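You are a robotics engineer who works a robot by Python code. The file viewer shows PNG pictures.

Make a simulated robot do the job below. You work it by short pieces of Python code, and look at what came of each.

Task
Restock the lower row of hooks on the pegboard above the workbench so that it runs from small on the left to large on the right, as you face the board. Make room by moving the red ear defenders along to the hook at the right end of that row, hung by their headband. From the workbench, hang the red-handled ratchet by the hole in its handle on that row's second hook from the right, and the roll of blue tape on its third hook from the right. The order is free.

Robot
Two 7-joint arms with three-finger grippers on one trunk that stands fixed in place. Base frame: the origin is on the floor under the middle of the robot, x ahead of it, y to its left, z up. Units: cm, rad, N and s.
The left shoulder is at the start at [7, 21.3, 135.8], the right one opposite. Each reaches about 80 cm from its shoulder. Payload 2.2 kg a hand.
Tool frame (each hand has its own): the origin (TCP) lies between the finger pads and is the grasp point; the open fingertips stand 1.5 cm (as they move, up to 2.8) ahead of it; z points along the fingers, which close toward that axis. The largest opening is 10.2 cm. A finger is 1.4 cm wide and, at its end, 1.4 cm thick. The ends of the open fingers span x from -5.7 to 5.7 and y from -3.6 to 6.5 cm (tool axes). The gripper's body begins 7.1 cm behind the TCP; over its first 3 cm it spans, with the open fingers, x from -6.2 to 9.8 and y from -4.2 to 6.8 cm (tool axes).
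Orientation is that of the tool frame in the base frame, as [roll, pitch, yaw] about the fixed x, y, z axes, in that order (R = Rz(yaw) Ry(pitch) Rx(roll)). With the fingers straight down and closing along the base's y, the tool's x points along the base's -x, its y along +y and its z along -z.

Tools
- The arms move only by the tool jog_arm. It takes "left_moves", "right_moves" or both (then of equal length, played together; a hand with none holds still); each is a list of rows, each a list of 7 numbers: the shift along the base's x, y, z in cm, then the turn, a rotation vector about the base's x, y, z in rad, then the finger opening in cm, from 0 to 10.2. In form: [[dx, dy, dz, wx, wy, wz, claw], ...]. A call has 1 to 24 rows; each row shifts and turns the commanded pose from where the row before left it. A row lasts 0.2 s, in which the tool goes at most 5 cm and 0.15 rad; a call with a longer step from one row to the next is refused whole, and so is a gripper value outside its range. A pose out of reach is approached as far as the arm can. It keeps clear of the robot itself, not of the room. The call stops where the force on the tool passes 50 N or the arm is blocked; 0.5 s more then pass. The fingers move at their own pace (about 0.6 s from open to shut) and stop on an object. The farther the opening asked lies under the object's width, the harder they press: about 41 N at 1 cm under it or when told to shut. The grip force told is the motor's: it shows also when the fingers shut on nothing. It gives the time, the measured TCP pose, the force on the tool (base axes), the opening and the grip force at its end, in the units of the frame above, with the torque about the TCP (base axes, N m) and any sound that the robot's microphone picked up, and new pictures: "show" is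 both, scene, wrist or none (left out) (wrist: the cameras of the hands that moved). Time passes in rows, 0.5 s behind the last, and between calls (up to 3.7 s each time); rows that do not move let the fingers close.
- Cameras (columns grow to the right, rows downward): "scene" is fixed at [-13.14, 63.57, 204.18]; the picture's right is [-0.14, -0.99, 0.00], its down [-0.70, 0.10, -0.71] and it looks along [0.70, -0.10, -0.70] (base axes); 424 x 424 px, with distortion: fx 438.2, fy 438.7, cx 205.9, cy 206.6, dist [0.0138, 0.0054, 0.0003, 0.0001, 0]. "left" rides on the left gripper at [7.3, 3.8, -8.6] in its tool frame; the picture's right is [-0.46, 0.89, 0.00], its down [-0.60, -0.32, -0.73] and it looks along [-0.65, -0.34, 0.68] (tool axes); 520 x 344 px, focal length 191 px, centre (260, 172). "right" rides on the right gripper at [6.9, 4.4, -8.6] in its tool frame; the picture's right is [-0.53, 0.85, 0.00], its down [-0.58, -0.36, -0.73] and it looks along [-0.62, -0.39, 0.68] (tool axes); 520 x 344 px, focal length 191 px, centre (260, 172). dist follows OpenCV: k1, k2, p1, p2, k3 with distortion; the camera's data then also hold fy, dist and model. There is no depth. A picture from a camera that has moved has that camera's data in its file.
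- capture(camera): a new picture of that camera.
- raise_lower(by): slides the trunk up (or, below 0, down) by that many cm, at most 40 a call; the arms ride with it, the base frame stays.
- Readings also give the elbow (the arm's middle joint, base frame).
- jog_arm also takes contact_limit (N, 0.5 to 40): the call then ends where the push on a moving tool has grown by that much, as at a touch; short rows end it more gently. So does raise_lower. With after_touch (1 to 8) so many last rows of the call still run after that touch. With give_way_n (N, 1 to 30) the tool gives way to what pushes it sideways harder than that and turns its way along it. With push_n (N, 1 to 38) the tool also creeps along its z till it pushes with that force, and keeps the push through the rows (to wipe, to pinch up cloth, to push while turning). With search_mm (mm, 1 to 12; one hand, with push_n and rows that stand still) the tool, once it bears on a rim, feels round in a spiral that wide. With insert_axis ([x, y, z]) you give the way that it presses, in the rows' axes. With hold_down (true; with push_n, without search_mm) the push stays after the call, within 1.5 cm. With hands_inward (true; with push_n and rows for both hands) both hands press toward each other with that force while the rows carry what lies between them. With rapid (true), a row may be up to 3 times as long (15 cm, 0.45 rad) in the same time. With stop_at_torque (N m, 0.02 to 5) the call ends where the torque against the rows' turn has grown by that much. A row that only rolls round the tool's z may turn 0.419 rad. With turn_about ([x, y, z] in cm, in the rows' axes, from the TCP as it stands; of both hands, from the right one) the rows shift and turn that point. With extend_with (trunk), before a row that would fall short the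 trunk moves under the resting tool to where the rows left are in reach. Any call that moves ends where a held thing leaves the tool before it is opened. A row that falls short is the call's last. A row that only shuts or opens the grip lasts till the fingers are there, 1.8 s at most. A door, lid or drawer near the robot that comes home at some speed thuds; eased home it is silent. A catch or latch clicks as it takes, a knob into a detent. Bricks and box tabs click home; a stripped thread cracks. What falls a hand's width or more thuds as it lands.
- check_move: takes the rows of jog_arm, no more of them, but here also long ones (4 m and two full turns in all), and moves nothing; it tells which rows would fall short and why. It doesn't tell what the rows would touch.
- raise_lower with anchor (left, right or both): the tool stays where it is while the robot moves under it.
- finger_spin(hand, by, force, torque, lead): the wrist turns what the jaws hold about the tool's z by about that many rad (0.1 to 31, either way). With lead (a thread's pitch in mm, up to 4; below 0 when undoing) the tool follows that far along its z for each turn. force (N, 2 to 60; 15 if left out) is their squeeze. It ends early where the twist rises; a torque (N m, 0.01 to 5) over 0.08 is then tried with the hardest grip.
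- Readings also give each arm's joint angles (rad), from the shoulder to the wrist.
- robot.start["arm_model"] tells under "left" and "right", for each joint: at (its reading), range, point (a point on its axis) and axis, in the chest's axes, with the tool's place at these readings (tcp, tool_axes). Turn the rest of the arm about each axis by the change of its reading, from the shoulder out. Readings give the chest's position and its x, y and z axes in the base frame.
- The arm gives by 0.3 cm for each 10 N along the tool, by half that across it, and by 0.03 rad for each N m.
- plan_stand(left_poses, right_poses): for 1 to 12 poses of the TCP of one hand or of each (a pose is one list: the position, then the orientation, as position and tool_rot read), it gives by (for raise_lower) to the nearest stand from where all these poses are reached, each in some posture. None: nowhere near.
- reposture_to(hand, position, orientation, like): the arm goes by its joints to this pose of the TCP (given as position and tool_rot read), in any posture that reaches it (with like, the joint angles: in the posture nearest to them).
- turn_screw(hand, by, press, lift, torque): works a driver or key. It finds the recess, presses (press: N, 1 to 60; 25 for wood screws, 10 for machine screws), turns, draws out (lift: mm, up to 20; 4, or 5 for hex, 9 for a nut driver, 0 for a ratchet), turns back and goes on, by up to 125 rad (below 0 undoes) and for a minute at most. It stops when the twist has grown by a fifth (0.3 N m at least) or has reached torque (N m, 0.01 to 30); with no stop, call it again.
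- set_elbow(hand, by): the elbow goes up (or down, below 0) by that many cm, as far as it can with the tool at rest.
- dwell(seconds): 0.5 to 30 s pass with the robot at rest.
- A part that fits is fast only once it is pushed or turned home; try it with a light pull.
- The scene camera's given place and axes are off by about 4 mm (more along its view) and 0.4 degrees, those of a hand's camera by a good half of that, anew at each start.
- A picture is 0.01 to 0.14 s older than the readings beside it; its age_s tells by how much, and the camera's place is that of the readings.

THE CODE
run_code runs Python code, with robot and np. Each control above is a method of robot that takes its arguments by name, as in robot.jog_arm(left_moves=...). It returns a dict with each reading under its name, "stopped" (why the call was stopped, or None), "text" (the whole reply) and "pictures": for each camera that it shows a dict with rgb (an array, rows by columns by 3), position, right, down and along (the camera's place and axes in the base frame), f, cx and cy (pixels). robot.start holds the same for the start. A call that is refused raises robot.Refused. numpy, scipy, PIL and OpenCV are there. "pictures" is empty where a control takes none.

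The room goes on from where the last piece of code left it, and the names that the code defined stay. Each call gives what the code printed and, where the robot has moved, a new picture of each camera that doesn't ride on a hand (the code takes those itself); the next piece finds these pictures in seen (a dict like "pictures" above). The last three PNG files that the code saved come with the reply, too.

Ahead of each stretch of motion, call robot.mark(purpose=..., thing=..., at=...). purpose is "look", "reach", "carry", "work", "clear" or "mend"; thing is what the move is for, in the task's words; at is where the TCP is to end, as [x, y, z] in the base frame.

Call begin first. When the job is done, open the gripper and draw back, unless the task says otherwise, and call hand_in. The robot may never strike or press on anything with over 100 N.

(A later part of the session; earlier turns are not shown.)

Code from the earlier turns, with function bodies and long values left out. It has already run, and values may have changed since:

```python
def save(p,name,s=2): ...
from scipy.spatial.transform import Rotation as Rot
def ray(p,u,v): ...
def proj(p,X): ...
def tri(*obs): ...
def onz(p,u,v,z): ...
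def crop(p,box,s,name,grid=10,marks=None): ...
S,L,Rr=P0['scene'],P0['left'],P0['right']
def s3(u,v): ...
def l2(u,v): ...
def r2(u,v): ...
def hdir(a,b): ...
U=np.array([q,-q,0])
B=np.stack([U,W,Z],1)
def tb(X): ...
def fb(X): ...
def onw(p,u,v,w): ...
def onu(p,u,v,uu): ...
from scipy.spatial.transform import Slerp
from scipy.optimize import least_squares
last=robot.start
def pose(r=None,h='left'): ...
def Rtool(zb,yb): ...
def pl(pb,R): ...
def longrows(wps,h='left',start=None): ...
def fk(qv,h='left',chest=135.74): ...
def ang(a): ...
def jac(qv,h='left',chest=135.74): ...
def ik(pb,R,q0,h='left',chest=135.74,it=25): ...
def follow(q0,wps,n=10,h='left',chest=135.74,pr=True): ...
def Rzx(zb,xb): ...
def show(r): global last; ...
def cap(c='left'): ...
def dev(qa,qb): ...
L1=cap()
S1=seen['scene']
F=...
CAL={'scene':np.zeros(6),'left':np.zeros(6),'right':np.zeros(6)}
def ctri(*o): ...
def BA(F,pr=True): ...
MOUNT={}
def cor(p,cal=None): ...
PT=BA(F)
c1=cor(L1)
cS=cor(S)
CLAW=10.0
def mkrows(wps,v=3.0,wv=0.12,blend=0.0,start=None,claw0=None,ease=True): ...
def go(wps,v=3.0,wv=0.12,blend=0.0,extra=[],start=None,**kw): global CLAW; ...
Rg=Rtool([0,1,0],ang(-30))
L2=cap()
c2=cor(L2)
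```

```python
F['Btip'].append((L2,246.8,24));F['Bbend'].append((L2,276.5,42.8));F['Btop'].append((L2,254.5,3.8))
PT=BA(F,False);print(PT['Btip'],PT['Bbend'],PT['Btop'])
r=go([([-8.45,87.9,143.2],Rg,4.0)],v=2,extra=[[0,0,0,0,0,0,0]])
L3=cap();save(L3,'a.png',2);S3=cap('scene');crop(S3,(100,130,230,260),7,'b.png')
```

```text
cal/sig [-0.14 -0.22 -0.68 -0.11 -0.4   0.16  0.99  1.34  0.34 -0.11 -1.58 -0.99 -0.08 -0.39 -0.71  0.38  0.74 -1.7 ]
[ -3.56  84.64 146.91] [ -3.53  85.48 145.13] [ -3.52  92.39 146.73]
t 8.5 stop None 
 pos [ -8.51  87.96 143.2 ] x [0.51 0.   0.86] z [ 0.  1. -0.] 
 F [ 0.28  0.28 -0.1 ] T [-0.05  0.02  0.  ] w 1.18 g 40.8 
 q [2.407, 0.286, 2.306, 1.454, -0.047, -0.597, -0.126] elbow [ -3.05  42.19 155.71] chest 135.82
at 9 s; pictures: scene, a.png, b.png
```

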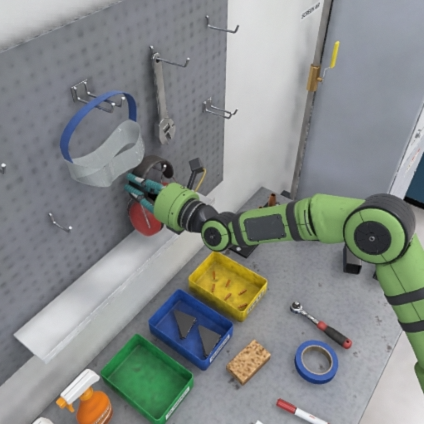

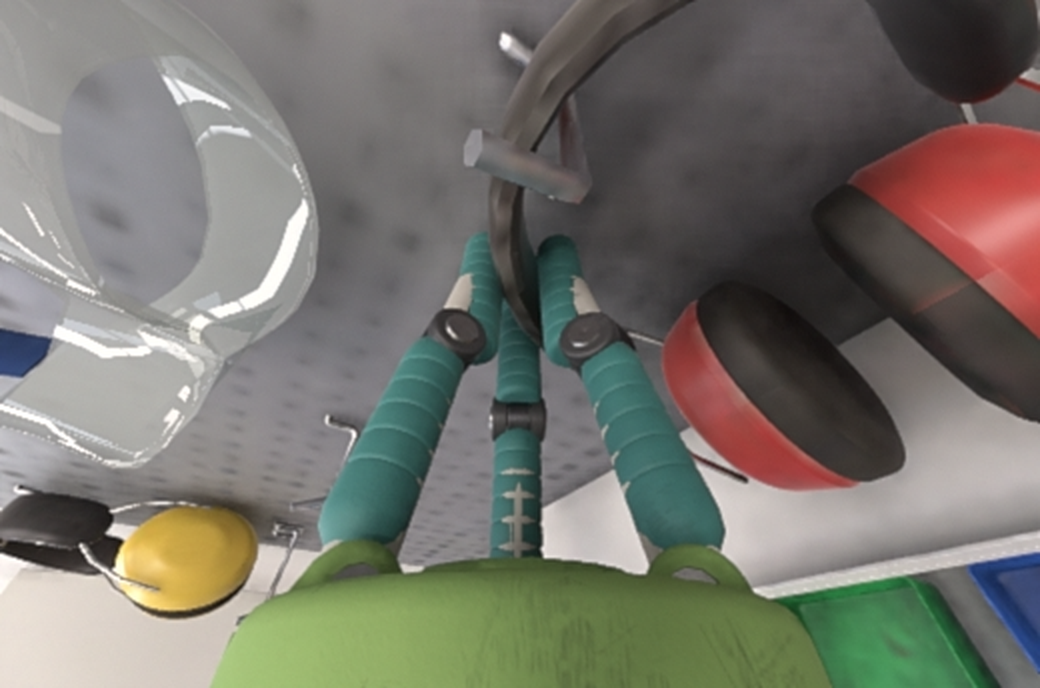

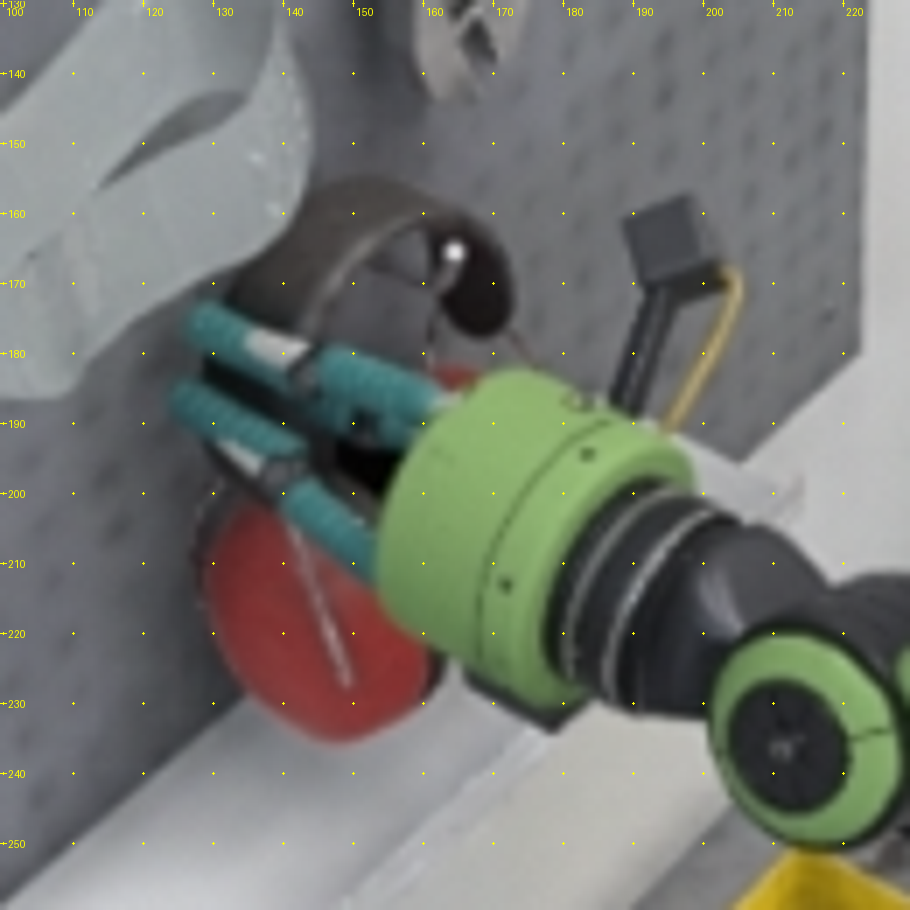

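```python
robot.mark(purpose='carry',thing='red ear defenders',at=list(map(float,fb([17.1,87.6,143.3]))))
r=go([([-8.4,87.3,144.8],Rg,0),([-8.3,86.0,145.8],Rg,0)],v=1.2,blend=.5)
L4=cap();save(L4,'a.png',2)
crop(L3,(220,5,310,110),10,'b.png',grid=5,marks=[proj(cor(L3),fb(PT[k])) for k in ('Btip','Bbend','Btop')])
```

```text
t 10.2 stop None 
 pos [ -8.32  85.91 145.82] x [ 0.5  -0.    0.87] z [-0.01  1.    0.  ] 
 F [ 0.21  0.49 -0.8 ] T [-0.05  0.11 -0.02] w 1.18 g 40.7 
 q [2.482, 0.222, 2.278, 1.538, -0.054, -0.586, -0.117] elbow [ -2.49  39.8  157.73] chest 135.76
at 10 s; pictures: scene, a.png, b.png
```

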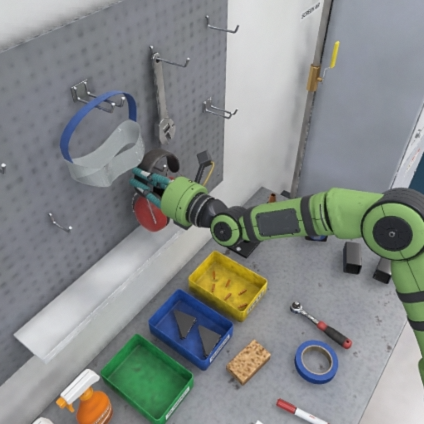

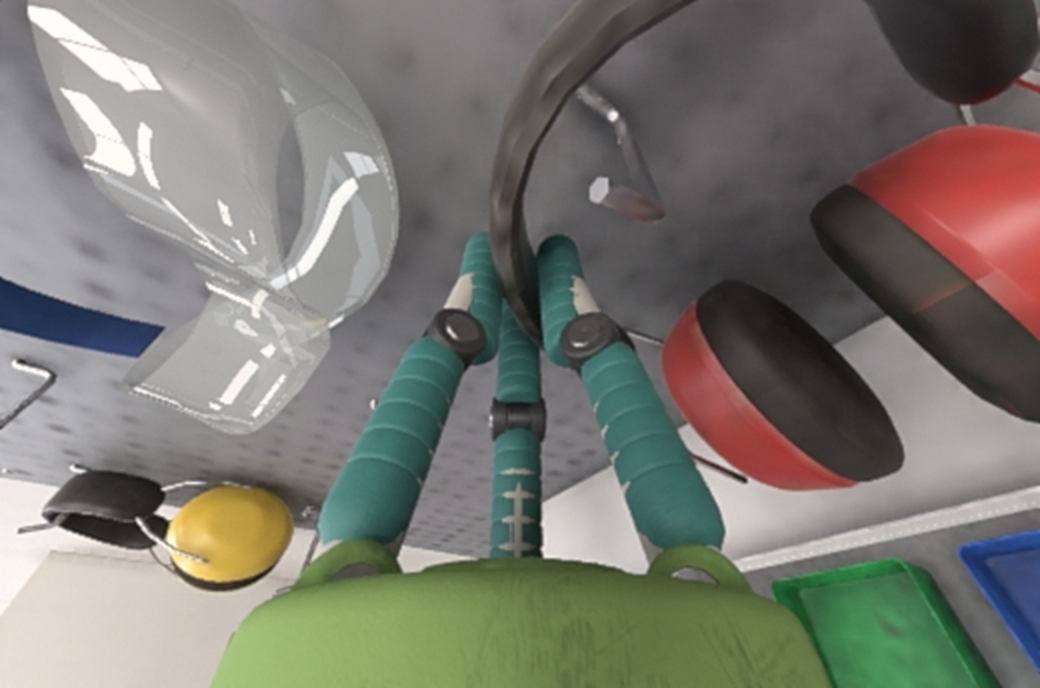

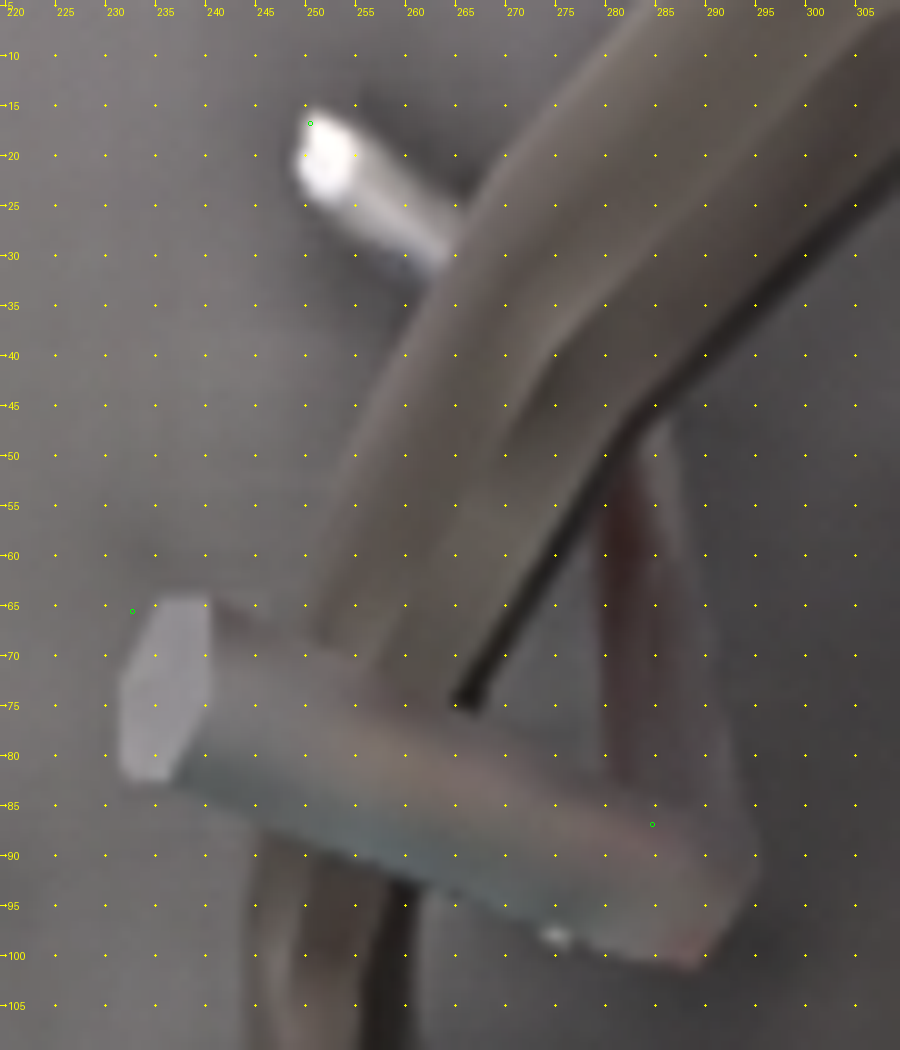

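```python
crop(L4,(275,35,345,120),12,'a.png',grid=5,marks=[proj(cor(L4),fb(PT[k])) for k in ('Btip','Bbend','Btop')])
crop(L3,(130,195,190,275),12,'b.png',grid=5,marks=[proj(cor(L3),fb(PT[k])) for k in ('Atip','Abend','Atop','Aroot')])
wp=[([-8.3,79.5,145.9],Rg,0,2),([-3,77.5,146],Rg,0),([12,77.5,146],Rg,0),([17.1,79.5,146.1],Rg,0)]
rows,path=mkrows(wp,v=2.5,blend=1)
print(len(rows));print(np.array([p for p,_ in path]));print(robot.check_move(left_moves=rows)['text'])
```

```text
16
[[ -8.31  85.43 145.83]
 [ -8.31  84.   145.84]
 [ -8.31  82.04 145.87]
 [ -7.94  80.25 145.9 ]
 [ -6.59  78.94 145.93]
 [ -4.39  78.08 145.97]
 [ -2.03  77.61 145.99]
 [  0.4   77.5  146.  ]
 [  2.85  77.5  146.  ]
 [  5.29  77.5  146.  ]
 [  7.74  77.5  146.  ]
 [ 10.18  77.53 146.  ]
 [ 12.56  77.88 146.02]
 [ 14.87  78.63 146.06]
 [ 16.54  79.28 146.09]
 [ 17.1   79.5  146.1 ]]
every row is in reach
at 10 s; pictures: scene, a.png, b.png
```

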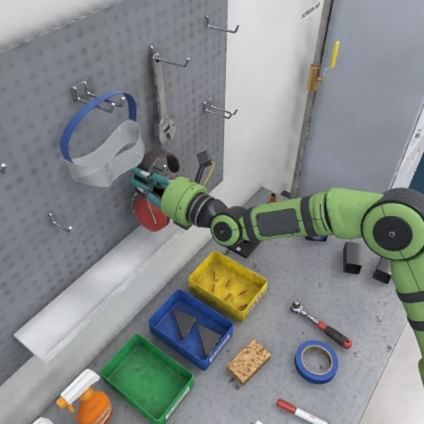

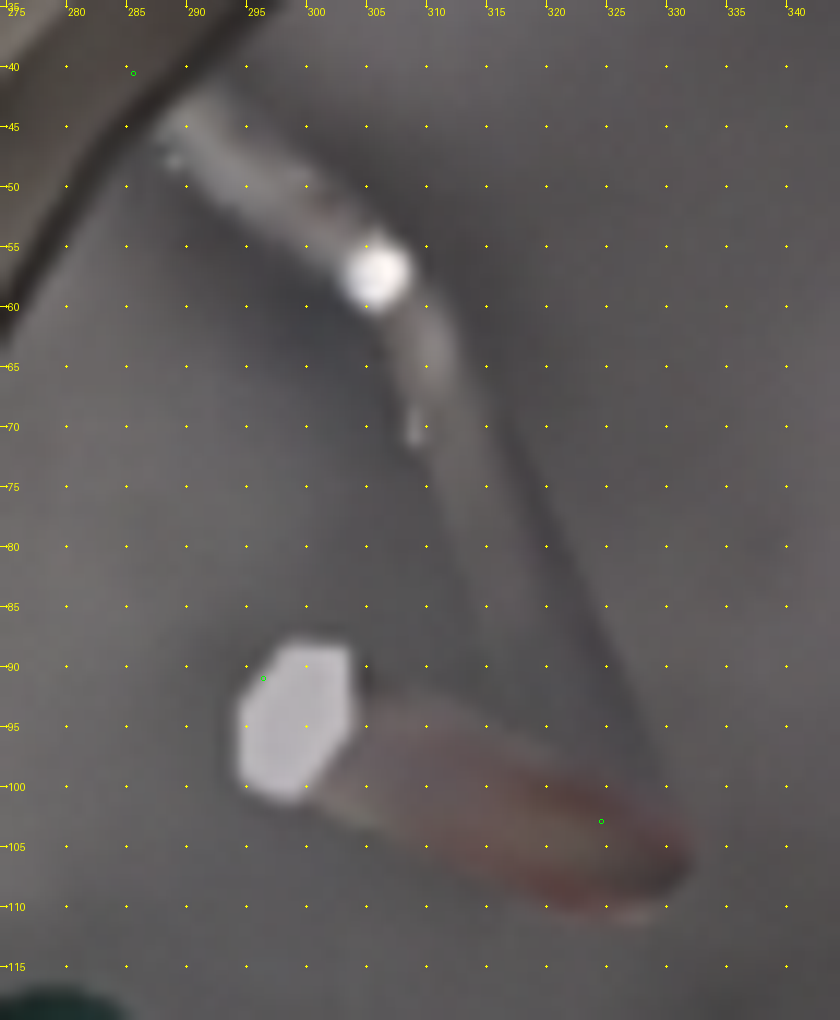

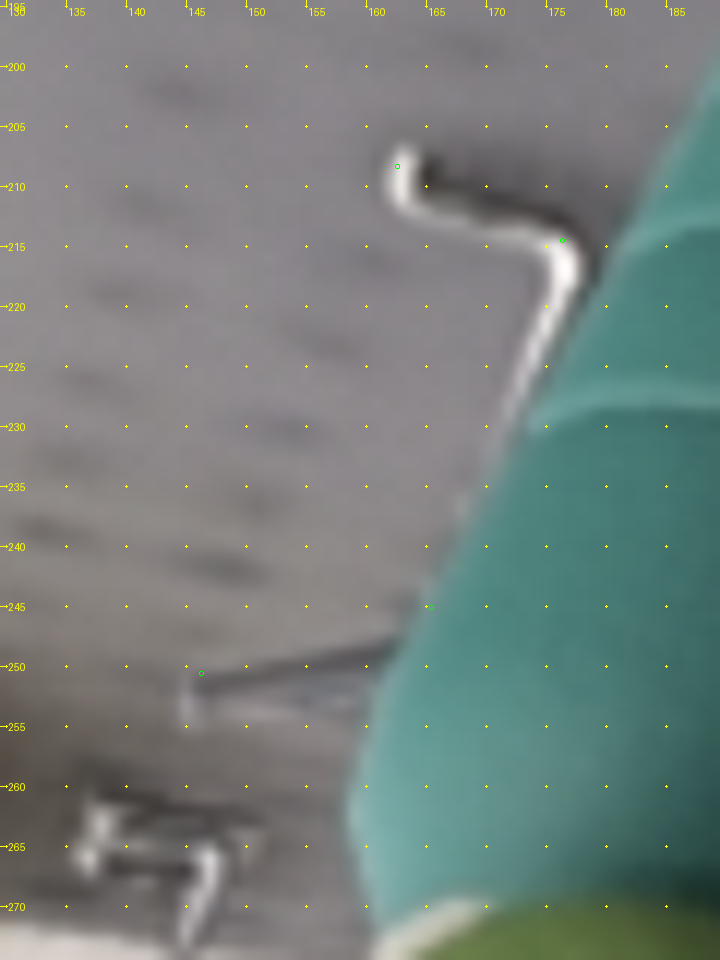

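```python
F['Btip']+= [(L3,236,73.4),(L4,299.1,94.6)];F['Bbend']+=[(L3,287,92),(L4,326,105)];F['Atip'].append((L3,145.2,253));F['Aroot'].append((L3,177,215))
F['Btop'].append((L3,252,20));F['Broot']=[(L1,256.6,18.9),(L4,306.5,57.5)]
PT=BA(F,False);print(PT['Btip'],PT['Bbend'],PT['Btop'],PT['Broot'])
r=go(wp,v=2.5,blend=1)
L5=cap();save(L5,'a.png',2);S5=cap('scene');crop(S5,(170,60,300,190),7,'b.png')
```

```text
cal/sig [ 0.35  0.29 -0.36  0.47 -0.48 -0.28 -0.14  0.49 -0.08 -2.11 -0.93 -0.55  0.1   0.07 -0.46 -0.35  0.93 -1.33]
[ -3.56  84.44 147.12] [ -3.53  85.29 145.39] [ -3.58  92.22 146.89] [ -3.5   91.86 145.28]
t 15.9 stop None 
 pos [ 17.33  79.61 146.11] x [0.5  0.   0.87] z [ 0.    1.   -0.01] 
 F [-0.21  0.21 -3.3 ] T [-0.02  0.09  0.01] w 1.18 g 40.8 
 q [1.243, -0.225, 0.59, 1.398, -0.984, -0.754, 2.662] elbow [ 13.98  36.82 128.64] chest 135.81
at 16 s; pictures: scene, a.png, b.png
```

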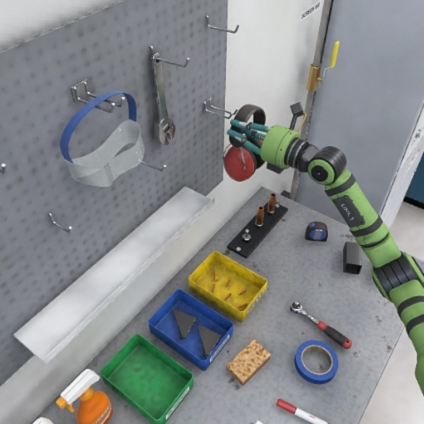

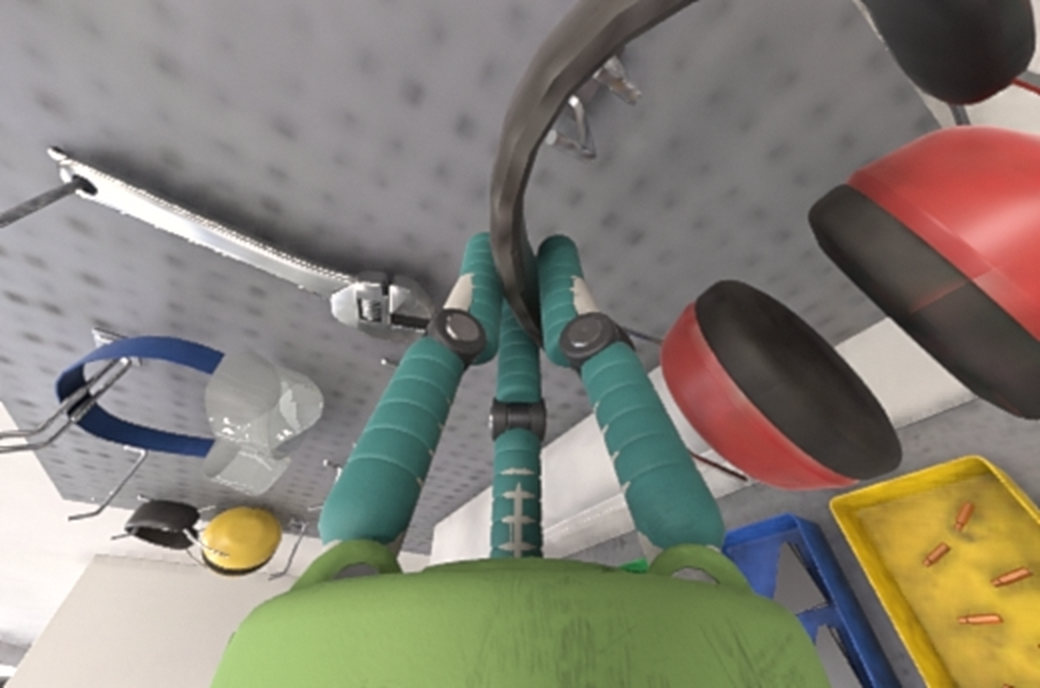

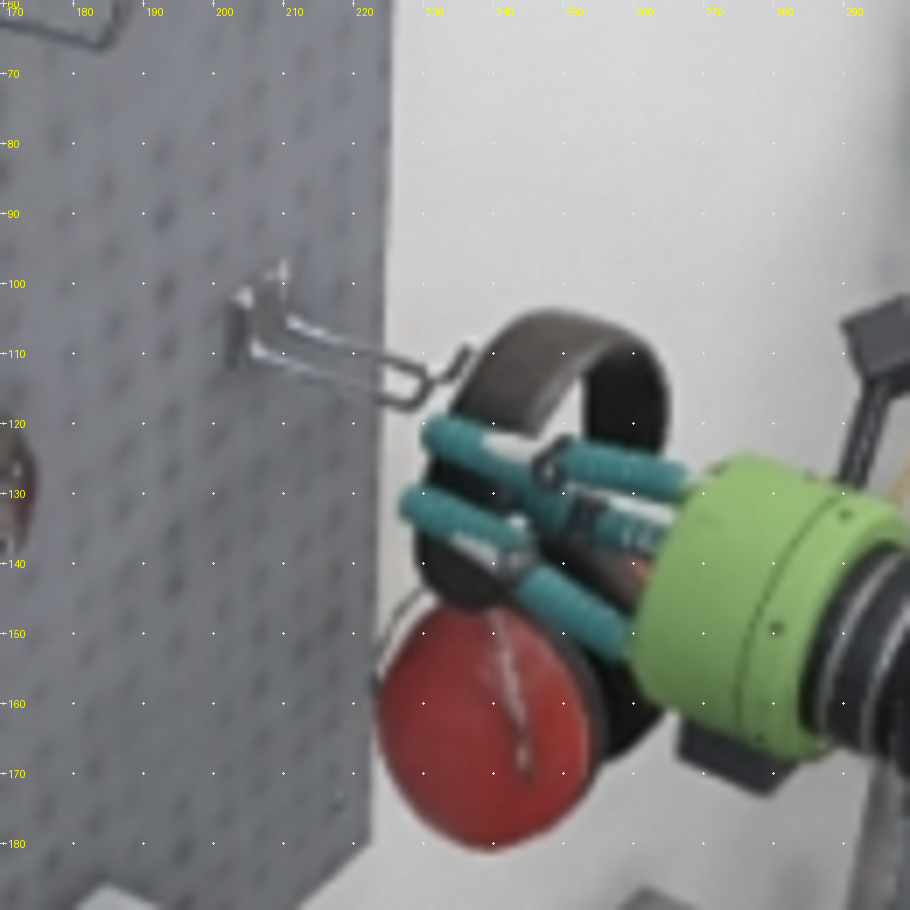

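```python
crop(L5,(260,15,335,90),12,'a.png',grid=5)
crop(L5,(130,160,340,260),5,'b.png',grid=10,marks=[proj(cor(L5),fb(PT[k])) for k in ('Btip','Bbend','Btop','Broot','Atop','Aroot')])
crop(S5,(130,148,175,180),20,'c.png',grid=5,marks=[proj(cor(S5),fb(PT[k])) for k in ('Btip','Bbend','Btop','Broot')])
```

```text
at 16 s; pictures: a.png, b.png, c.png
```

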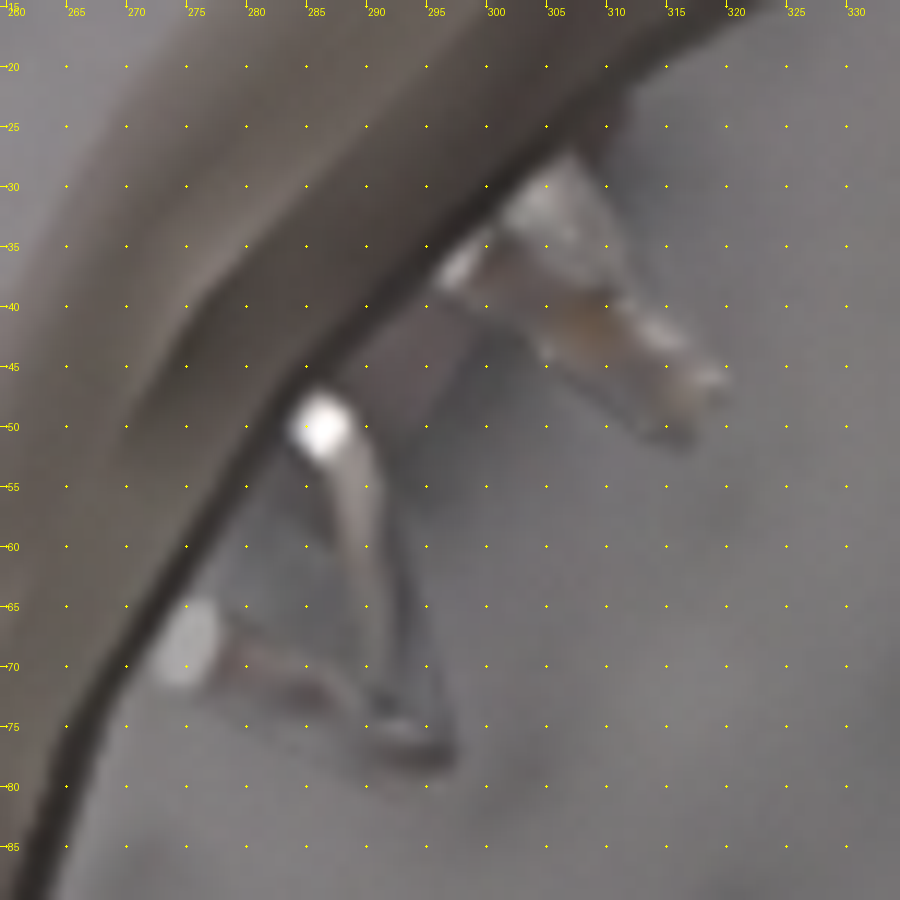

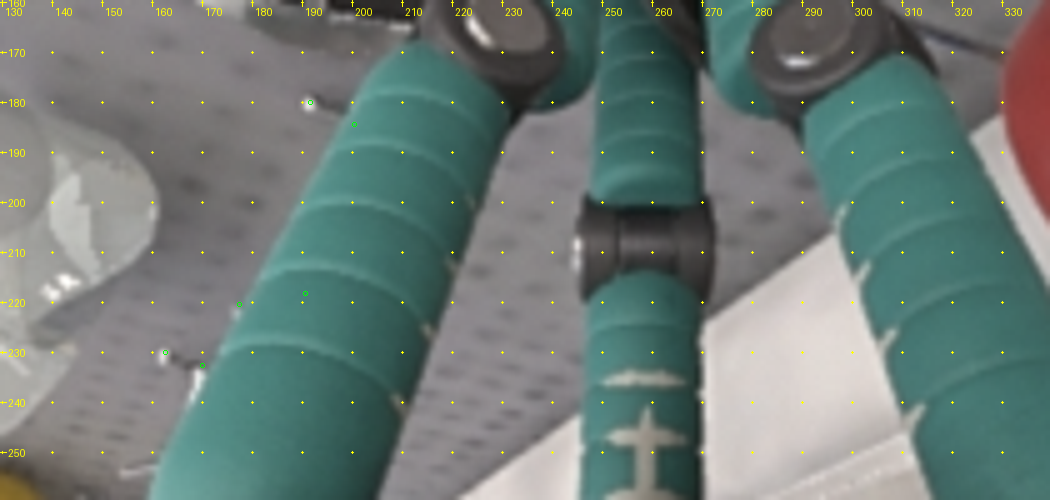

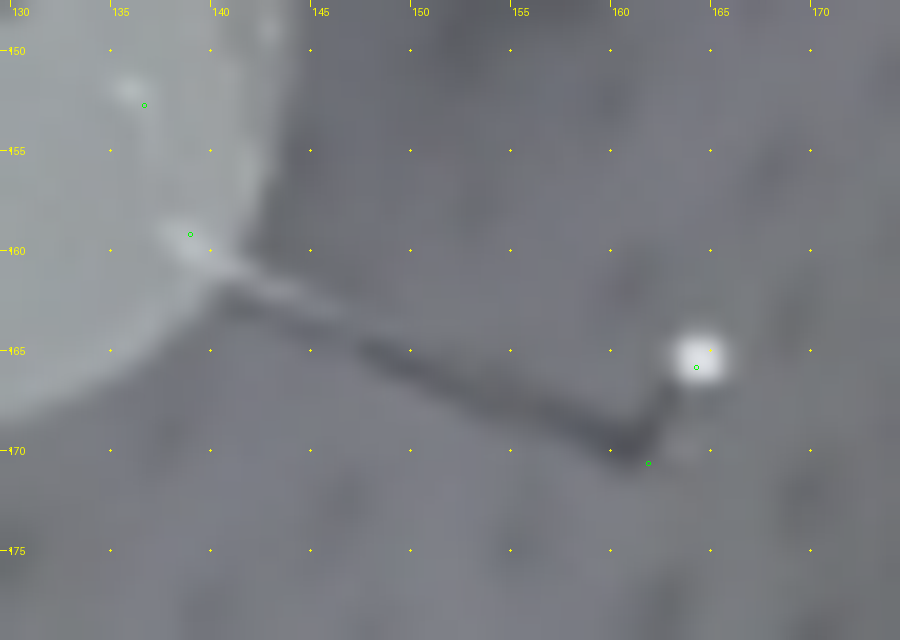

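```python
F['Btop']+=[(L5,191.3,180.4),(S,136,152)]
F['Atip'].append((L5,154,254))
F['C1tip']=[(L5,275,68),(S,231.5,112.3)];F['C1bend']=[(L5,294.5,76.5),(S,228,117.2)];F['C1root']=[(L5,286.3,50),(S,205.8,109.3)]
F['C2tip']=[(L5,296,35.5),(S,236.8,108.3)];F['C2bend']=[(L5,316.5,47.5),(S,233.3,113.3)]
PT=BA(F)
```

```text
cal/sig [-0.15  0.02  0.25  0.12 -0.36  0.14  0.17  0.43  0.53 -1.49 -0.64 -0.36  0.27 -0.15 -0.36 -0.16  1.1  -1.58]
Btip [ -3.57  84.53 147.  ] sd [0.04 0.12 0.11] res [-0.23 -0.07 -0.07 -0.01 -0.56  0.07  1.25  1.88 -0.53 -1.46  0.24  0.62]
Bbend [ -3.54  85.38 145.29] sd [0.04 0.14 0.12] res [ 0.07 -0.69  0.53  0.54 -1.71  0.22  1.31  0.96 -0.36 -0.98  0.5   0.77]
Btop [ -3.58  92.37 146.78] sd [0.05 0.16 0.11] res [ 0.12 -0.43 -0.36 -0.04  0.53  1.11 -0.36 -0.82  0.21 -0.15  0.34  0.33]
bandend [ -8.76  87.54 138.91] sd [0.05 0.18 0.13] res [-0.   -0.03  0.02  0.09  0.05  0.08]
pivot [ -9.04  85.55 132.44] sd [0.05 0.18 0.16] res [-0.15  0.4  -0.39 -0.24 -0.39 -0.35]
Atop [-26.41  92.39 146.77] sd [0.11 0.2  0.14] res [ 0.    0.08 -0.05 -0.07]
Aroot [-26.39  92.14 144.93] sd [0.11 0.17 0.12] res [-0.21 -0.46  0.2  -0.14  0.04  0.38]
Abend [-26.53  88.03 144.98] sd [0.11 0.19 0.14] res [ 0.05  0.34 -0.19 -0.3 ]
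Atip [-26.42  86.93 146.81] sd [0.11 0.16 0.12] res [ 0.07 -0.19 -0.63  0.37  0.27  0.31  0.15 -1.06]
gog1 [-14.89  83.52 167.35] sd [0.1  0.15 0.13] res [-0.08  0.13 -0.04 -0.05]
gog2 [-12.64  83.56 167.35] sd [0.09 0.15 0.13] res [ 0.08 -0.11  0.03  0.04]
shelf [-41.87  92.33 125.61] sd [0.16 0.24 0.21] res [ 0.01  0.02 -0.01 -0.02]
hole [16.97 40.96 93.  ] sd [0.3  0.17 0.7 ] res [-0.06 -0.1   0.03  0.1  -0.14 -0.15]
spot1 [13.42 52.31 90.36] sd [0.29 0.19 0.7 ] res [ 0.01 -0.04  0.14  0.23 -0.13 -0.22]
spot2 [16.36 37.87 90.42] sd [0.3  0.17 0.73] res [ 0.14 -0.07  0.15 -0.22  0.01  0.06]
spot3 [ 7.19 43.63 90.76] sd [0.35 0.17 0.91] res [ 0.09 -0.    0.11 -0.03]
drive [19.29 57.86 93.18] sd [0.34 0.21 0.69] res [ 0.05  0.32 -0.06  0.04  0.21  0.26]
bcorner [ 29.87  92.69 115.49] sd [0.47 0.43 0.51] res [-0.22 -0.93 -0.58 -0.46  0.03 -0.29]
bench1 [55.53 92.05 94.62] sd [3.56 2.   3.59] res [ 0.01 -0.02  0.   -0.03]
bench2 [57.87 30.66 92.39] sd [0.98 0.28 1.13] res [-0.16 -0.63  0.16  0.5 ]
Broot [ -3.5   92.   145.15] sd [0.06 0.27 0.13] res [ 0.06 -0.18 -0.07  0.1 ]
C1tip [ 20.78  84.59 147.1 ] sd [0.07 0.19 0.12] res [-0.03 -0.05 -0.    0.22]
C1bend [ 20.84  85.56 145.31] sd [0.07 0.19 0.13] res [-0.04 -0.07  0.02  0.29]
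C1root [ 20.81  92.2  145.21] sd [0.07 0.21 0.13] res [ 0.07  0.11  0.02 -0.39]
C2tip [ 22.9   84.53 147.11] sd [0.06 0.2  0.12] res [-0.04 -0.06 -0.02  0.33]
C2bend [ 23.03  85.52 145.29] sd [0.05 0.21 0.13] res [-0.04 -0.06  0.    0.28]
at 16 s; pictures: none, as the robot has not moved
```

```python
r=go([([16.95,81.5,146.15],Rg,0),([16.94,86.6,146.1],Rg,0),([16.94,87.7,144.6],Rg,0,1.2),([16.94,87.7,143.3],Rg,0,.7)],v=1.8,blend=.6,extra=[[0]*7]*2)
L6=cap();save(L6,'a.png',2);S6=cap('scene');crop(S6,(170,60,300,190),7,'b.png')
```

```text
t 18.4 stop None 
 pos [ 16.72  87.85 143.33] x [ 0.5  -0.01  0.87] z [0.   1.   0.01] 
 F [ 1.2   0.49 -0.5 ] T [0.03 0.   0.  ] w 1.18 g 40.6 
 q [1.337, -0.014, 0.642, 0.963, -1.112, -0.553, 2.934] elbow [ 10.    42.19 130.8 ] chest 135.84
at 18 s; pictures: scene, a.png, b.png
```

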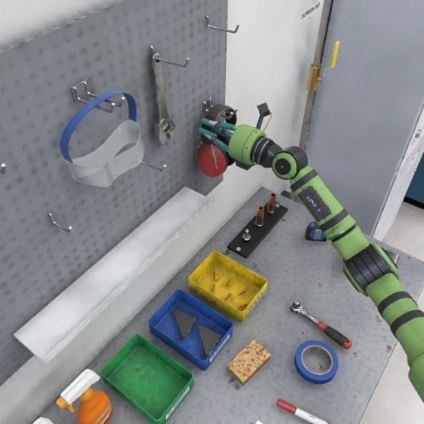

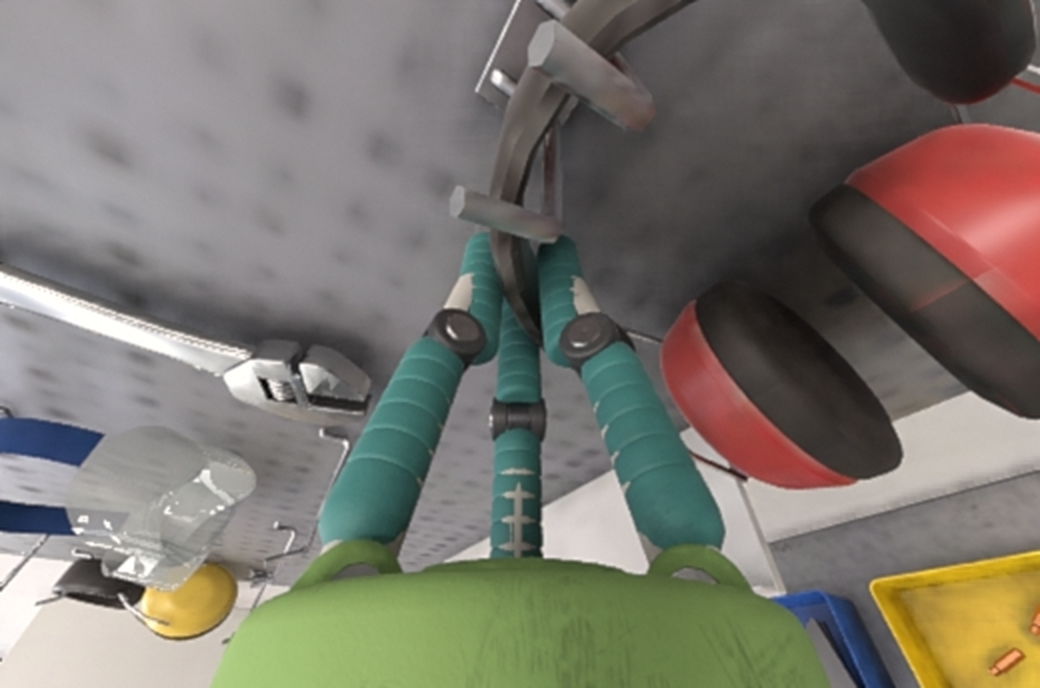

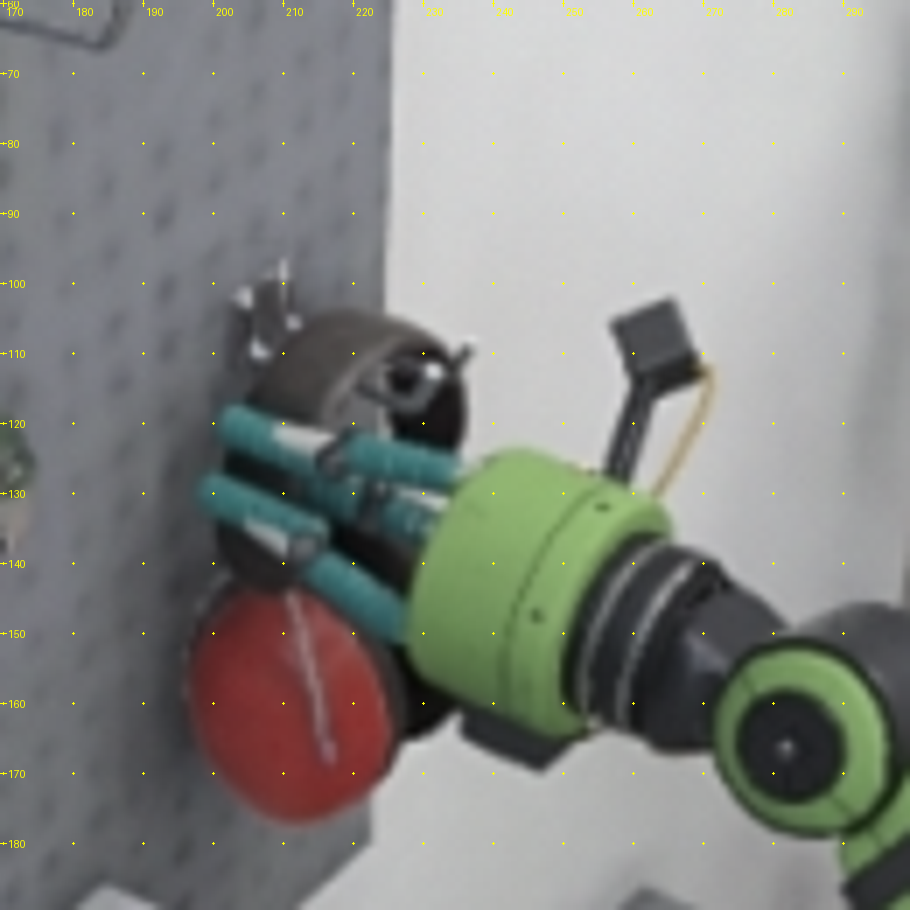

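```python
def pic_pose(p):
    M=np.stack([p['right'],p['down'],p['along']],1);u_,_,v_=np.linalg.svd(M);Rm=(u_@v_)@MOUNT['left'][1].T
    return p['position']-Rm@MOUNT['left'][0],Rot.from_matrix(Rm)
for p in (L,L1,L2,L3,L4,L5,L6):
    t,R=pic_pose(p);print(tb(t),tb(p['tcp']),p['R'].inv().apply(t-p['tcp']),((p['R'].inv()*R).as_rotvec()*1000))
L6b=cap();print(L6b['position'],L6['position'])
# tape: core's top edge
def fitc(P):
    P=np.array(P);s=least_squares(lambda x:np.linalg.norm(P[:,:2]-x[:2],axis=1)-x[2],[*P[:,:2].mean(0),4]);return s.x,np.abs(s.fun).max()
for zt in (92,92.8):
    print(zt,fitc([tb(onz(cor(S),*uv,zt)) for uv in [(313,344.8),(301.2,355),(305,367),(319,373.5),(331.2,362),(325,349)]]),
      fitc([tb(onz(cor(L),*uv,zt)) for uv in [(231,35.5),(221,47),(225,59),(234,63.2),(245.3,51),(241,39.5)]]),
      fitc([tb(onz(cor(S),*uv,zt)) for uv in [(313,339.3),(295.5,354),(302,372),(319,379.7),(337.7,363),(330,346)]]))
Rd=Rtool([0,0,-1],[np.cos(np.radians(-30)),np.sin(np.radians(-30)),0])
def pitch(R,deg): return Rot.from_rotvec(U*np.radians(deg))*R
wp=[([16.75,87.6,143.33],Rg,3.5),([16.6,79,143],Rg,3.8),([12,60,122],pitch(Rg,-45),4.5),([8,43,104],Rd,4.5),([7,40.5,93.4],Rd,4.5)]
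print(robot.check_move(left_moves=longrows(wp))['text'])
print(robot.check_move(left_moves=longrows(wp+[([7,41,100],Rd,0),([-12,62,122],pitch(Rg,-40),0),([-26.4,80,139.5],Rg,0),([-26.4,88,139.5],Rg,0),([-26.4,88,136.4],Rg,0)]))['text'])
```

```text
[ -6.05  51.04 156.24] [ -5.97  50.84 156.32] [-0.08  0.2   0.07] [-2.02 -1.7  -2.39]
[ -7.06  72.02 143.66] [ -6.96  71.98 143.65] [-0.07 -0.08  0.03] [ 0.  0. -0.]
[ -8.64  82.61 143.1 ] [ -8.49  82.41 143.22] [-0.18 -0.07  0.2 ] [ 0.45 -1.46 -0.48]
[ -8.5   87.98 143.28] [ -8.51  87.96 143.2 ] [ 0.08 -0.03  0.02] [ 0.28 -2.05 -3.35]
[ -8.48  86.08 145.61] [ -8.32  85.91 145.82] [-0.26 -0.04  0.17] [ 0.55 -0.57  1.47]
[ 17.16  79.79 145.93] [ 17.33  79.61 146.11] [-0.24 -0.06  0.17] [ 1.19 -0.44  0.65]
[ 16.68  87.83 143.4 ] [ 16.72  87.85 143.33] [ 0.04 -0.07 -0.02] [ 1.34 -1.05  0.12]
[ 72.7   39.31 147.79] [ 72.7   39.31 147.79]
92 (array([ 7.73, 45.49,  4.02]), np.float64(0.05470581588742762)) (array([ 7.53, 45.4 ,  4.06]), np.float64(0.05217631921624477)) (array([ 7.78, 45.42,  5.66]), np.float64(0.09463726097905933))
92.8 (array([ 7.29, 45.42,  3.99]), np.float64(0.054315241601592845)) (array([ 7.3 , 45.44,  4.01]), np.float64(0.05160373369519444)) (array([ 7.33, 45.35,  5.62]), np.float64(0.09396159459959907))
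left hand would fall short: row 4, 5 (row 4: the arm would meet the robot's body; short by 18.9 cm and 0.593 rad; another posture of the arm reaches the last pose; with extend_with the robot looks for a place from which the rows are in reach)
left hand would fall short: row 4, 5, 6, 7 (row 4: the arm would meet the robot's body; short by 18.9 cm and 0.593 rad; another posture of the arm reaches the last pose; with extend_with the robot looks for a place from which the rows are in reach)
at 18 s; pictures: scene
```

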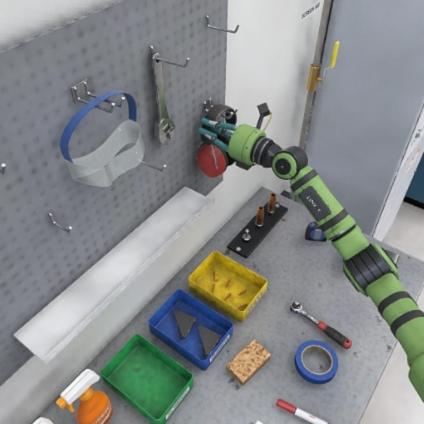

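```python
def Rb(roll): return Rtool([0,1,0],ang(roll))
def Rdn(roll): return pitch(Rb(roll),-90)
qn=np.array(last['left_joint angles'])
qb=follow(qn,[('back',[16.6,79,143],Rg)])
def sweep(pb,R,seed,qfrom=None,n=10,step=.3):
    qv,e=ik(pb,R,seed,it=60);nprev=np.array([0,1.,0,0,0,0,0])
    for k in range(n):
        print(qv,'%.3f'%e,'elbow base',fk(qv)[2][3],np.array(dev(qfrom,qv)) if qfrom is not None else '')
        nn=np.linalg.svd(jac(qv)[2])[2][-1];nn*=np.sign(nn@nprev);nprev=nn
        qv,e=ik(pb,R,qv+step*nn)
print('tape pre');sweep([7.3,40.5,101],Rdn(-150),[0.2,-0.4,0.45,1.9,-0.5,-1.8,0.7],qb)
print('tape');sweep([7.3,40.5,93.4],Rdn(-150),[0.2,-0.4,0.45,1.9,-0.5,-1.8,0.7],qb)
for roll in (-30,-90,-150,-210,-270):
  for mid,pm in (([12,60,122],-45),([10,66,112],-30),([0,62,115],-40)):
    wp=[([16.75,87.6,143.33],Rg,3.5),([16.6,79,143],Rg,3.8),(mid,pitch(Rb((roll-30)/2),pm),4.5),([7.3,42,101],Rdn(roll),4.5),([7.3,40.5,93.4],Rdn(roll),4.5)]
    print(roll,mid,robot.check_move(left_moves=longrows(wp))['text'][:150])
```

```text
back [ 1.15 -0.25  0.6   1.48 -0.95 -0.72  2.64] err 0.000 elbow [ 13.88  35.67 125.88]
tape pre
[ 0.19 -0.4   0.4   2.27 -0.65 -2.01  0.55] 0.302 elbow base [ 14.81  10.58 108.5 ] [ 7.84  0.   79.  ]
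[ 0.19 -0.4   0.4   2.27 -0.65 -2.01  0.55] 0.302 elbow base [ 14.81  10.58 108.5 ] [ 7.84  0.   79.  ]
[ 0.19 -0.4   0.4   2.27 -0.65 -2.01  0.55] 0.302 elbow base [ 14.81  10.58 108.5 ] [ 7.84  0.   79.  ]
[ 0.19 -0.4   0.4   2.27 -0.65 -2.01  0.55] 0.302 elbow base [ 14.81  10.58 108.5 ] [ 7.84  0.   79.  ]
[ 0.19 -0.4   0.4   2.27 -0.65 -2.01  0.55] 0.302 elbow base [ 14.81  10.58 108.5 ] [ 7.84  0.   79.  ]
[ 0.19 -0.4   0.4   2.27 -0.65 -2.01  0.55] 0.302 elbow base [ 14.81  10.58 108.5 ] [ 7.84  0.   79.  ]
[ 0.19 -0.4   0.4   2.27 -0.65 -2.01  0.55] 0.302 elbow base [ 14.81  10.58 108.5 ] [ 7.84  0.   79.  ]
[ 0.19 -0.4   0.4   2.27 -0.65 -2.01  0.55] 0.302 elbow base [ 14.81  10.58 108.5 ] [ 7.84  0.   79.  ]
[ 0.19 -0.4   0.4   2.27 -0.65 -2.01  0.55] 0.302 elbow base [ 14.81  10.58 108.5 ] [ 7.84  0.   79.  ]
[ 0.19 -0.4   0.4   2.27 -0.65 -2.01  0.55] 0.302 elbow base [ 14.81  10.58 108.5 ] [ 7.84  0.   79.  ]
tape
[ 0.01 -0.4   0.37  2.09 -0.4  -1.92  0.77] 0.000 elbow base [ 10.05  10.5  107.6 ] [10.64  0.   79.  ]
[-0.04 -0.26  0.25  2.09 -0.26 -1.98  0.93] 0.000 elbow base [  8.71  14.39 106.29] [10.83  0.   79.  ]
[-0.07 -0.11  0.15  2.09 -0.11 -2.01  1.11] 0.000 elbow base [  7.82  18.51 105.58] [10.95  0.   79.  ]
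[-0.08  0.04  0.05  2.09  0.05 -2.01  1.29] 0.005 elbow base [  7.39  22.78 105.48] [10.99  0.   79.  ]
[-0.08  0.2  -0.05  2.09  0.21 -1.99  1.47] 0.000 elbow base [  7.45  27.04 105.99] [11.  0. 79.]
[-0.06  0.35 -0.16  2.09  0.36 -1.94  1.64] 0.000 elbow base [  8.    31.21 107.12] [10.88  0.   79.  ]
[-0.03  0.5  -0.28  2.09  0.5  -1.87  1.8 ] 0.000 elbow base [  9.04  35.13 108.85] [10.85  0.   79.08]
[ 0.04  0.65 -0.42  2.09  0.62 -1.79  1.95] 0.000 elbow base [ 10.53  38.6  111.1 ] [11.21  0.   79.13]
[ 0.13  0.78 -0.58  2.09  0.72 -1.69  2.07] 0.000 elbow base [ 12.32  41.4  113.68] [12.15  0.   79.12]
[ 0.26  0.89 -0.76  2.09  0.8  -1.59  2.18] 0.000 elbow base [ 14.22  43.43 116.31] [13.88  0.   79.02]
-30 [12, 60, 122] left hand would fall short: row 4, 5 (row 4: the arm would meet the robot's body; short by 21.0 cm and 0.593 rad; another posture of the arm reaches t
-30 [10, 66, 112] left hand would fall short: row 4, 5 (row 4: the arm would meet the robot's body; short by 9.4 cm and 0.367 rad; another posture of the arm reaches th
-30 [0, 62, 115] left hand would fall short: row 4, 5 (row 4: the arm would meet the robot's body; short by 12.9 cm and 0.454 rad; another posture of the arm reaches t
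-90 [12, 60, 122] left hand would fall short: row 4, 5 (row 4: the arm would meet the robot's body; short by 20.9 cm and 0.698 rad; another posture of the arm reaches t
-90 [10, 66, 112] left hand would fall short: row 4, 5 (row 4: the arm would meet the robot's body; short by 8.6 cm and 0.384 rad; another posture of the arm reaches th
-90 [0, 62, 115] left hand would fall short: row 4, 5 (row 4: the arm would meet the robot's body; short by 12.8 cm and 0.506 rad; another posture of the arm reaches t
-150 [12, 60, 122] left hand would fall short: row 4, 5 (row 4: the arm would meet the robot's body; short by 20.6 cm and 0.942 rad; another posture of the arm reaches t
-150 [10, 66, 112] every row is in reach
-150 [0, 62, 115] every row is in reach
-210 [12, 60, 122] left hand would fall short: row 4, 5 (row 4: the arm would meet the robot's body; short by 20.2 cm and 1.239 rad; another posture of the arm reaches t
-210 [10, 66, 112] every row is in reach
-210 [0, 62, 115] every row is in reach
-270 [12, 60, 122] left hand would fall short: row 4, 5 (row 4: the arm would meet the robot's body; short by 19.8 cm and 1.536 rad; another posture of the arm reaches t
-270 [10, 66, 112] every row is in reach
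-270 [0, 62, 115] every row is in reach
at 18 s; pictures: scene
```

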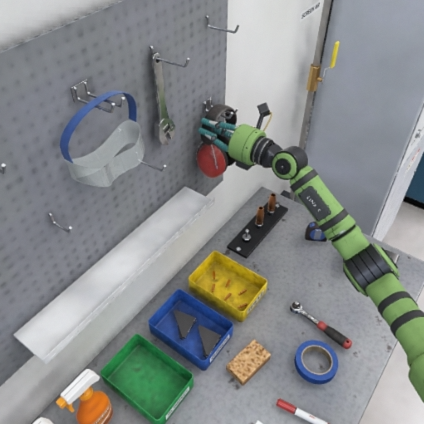

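```python
robot.mark(purpose='clear',thing='red ear defenders',at=list(map(float,fb([16.4,79,143.2]))))
rows,_=mkrows([([16.6,83,143.33],Rg,3.4),([16.4,79,143.2],Rg,4.0)],v=2.5,claw0=3.4)
r=robot.jog_arm(left_moves=[[0,0,0,0,0,0,3.4]]+rows);CLAW=4.0;show(r)
L7=cap();save(L7,'a.png',2);S7=cap('scene');crop(S7,(170,60,300,190),7,'b.png')
Rt=Rdn(-150)
for mid,pm in (([9,65,114],-35),([8,62,114],-45)):
    wp=[([14,74,134],pitch(Rb(-55),-8),4.5),(mid,pitch(Rb(-105),pm),5),([3,48.6,101],Rt,5)]
    rows,path=mkrows(wp,v=4,wv=.145,blend=2);print(len(rows))
    print(robot.check_move(left_moves=rows[:23]+([[0,0,-7.5,0,0,0,5]] if len(rows)<24 else []))['text'])
```

```text
t 20.9 stop None 
 pos [ 16.45  78.79 143.21] x [0.5  0.   0.86] z [-0.01  1.    0.  ] 
 F [-0.64 -0.35  1.1 ] T [-0.03  0.01 -0.01] w 3.77 g 0.1 
 q [1.145, -0.241, 0.579, 1.487, -0.948, -0.737, 2.649] elbow [ 13.56  35.86 125.42] chest 135.83
21
every row is in reach
21
every row is in reach
at 21 s; pictures: scene, a.png, b.png
```

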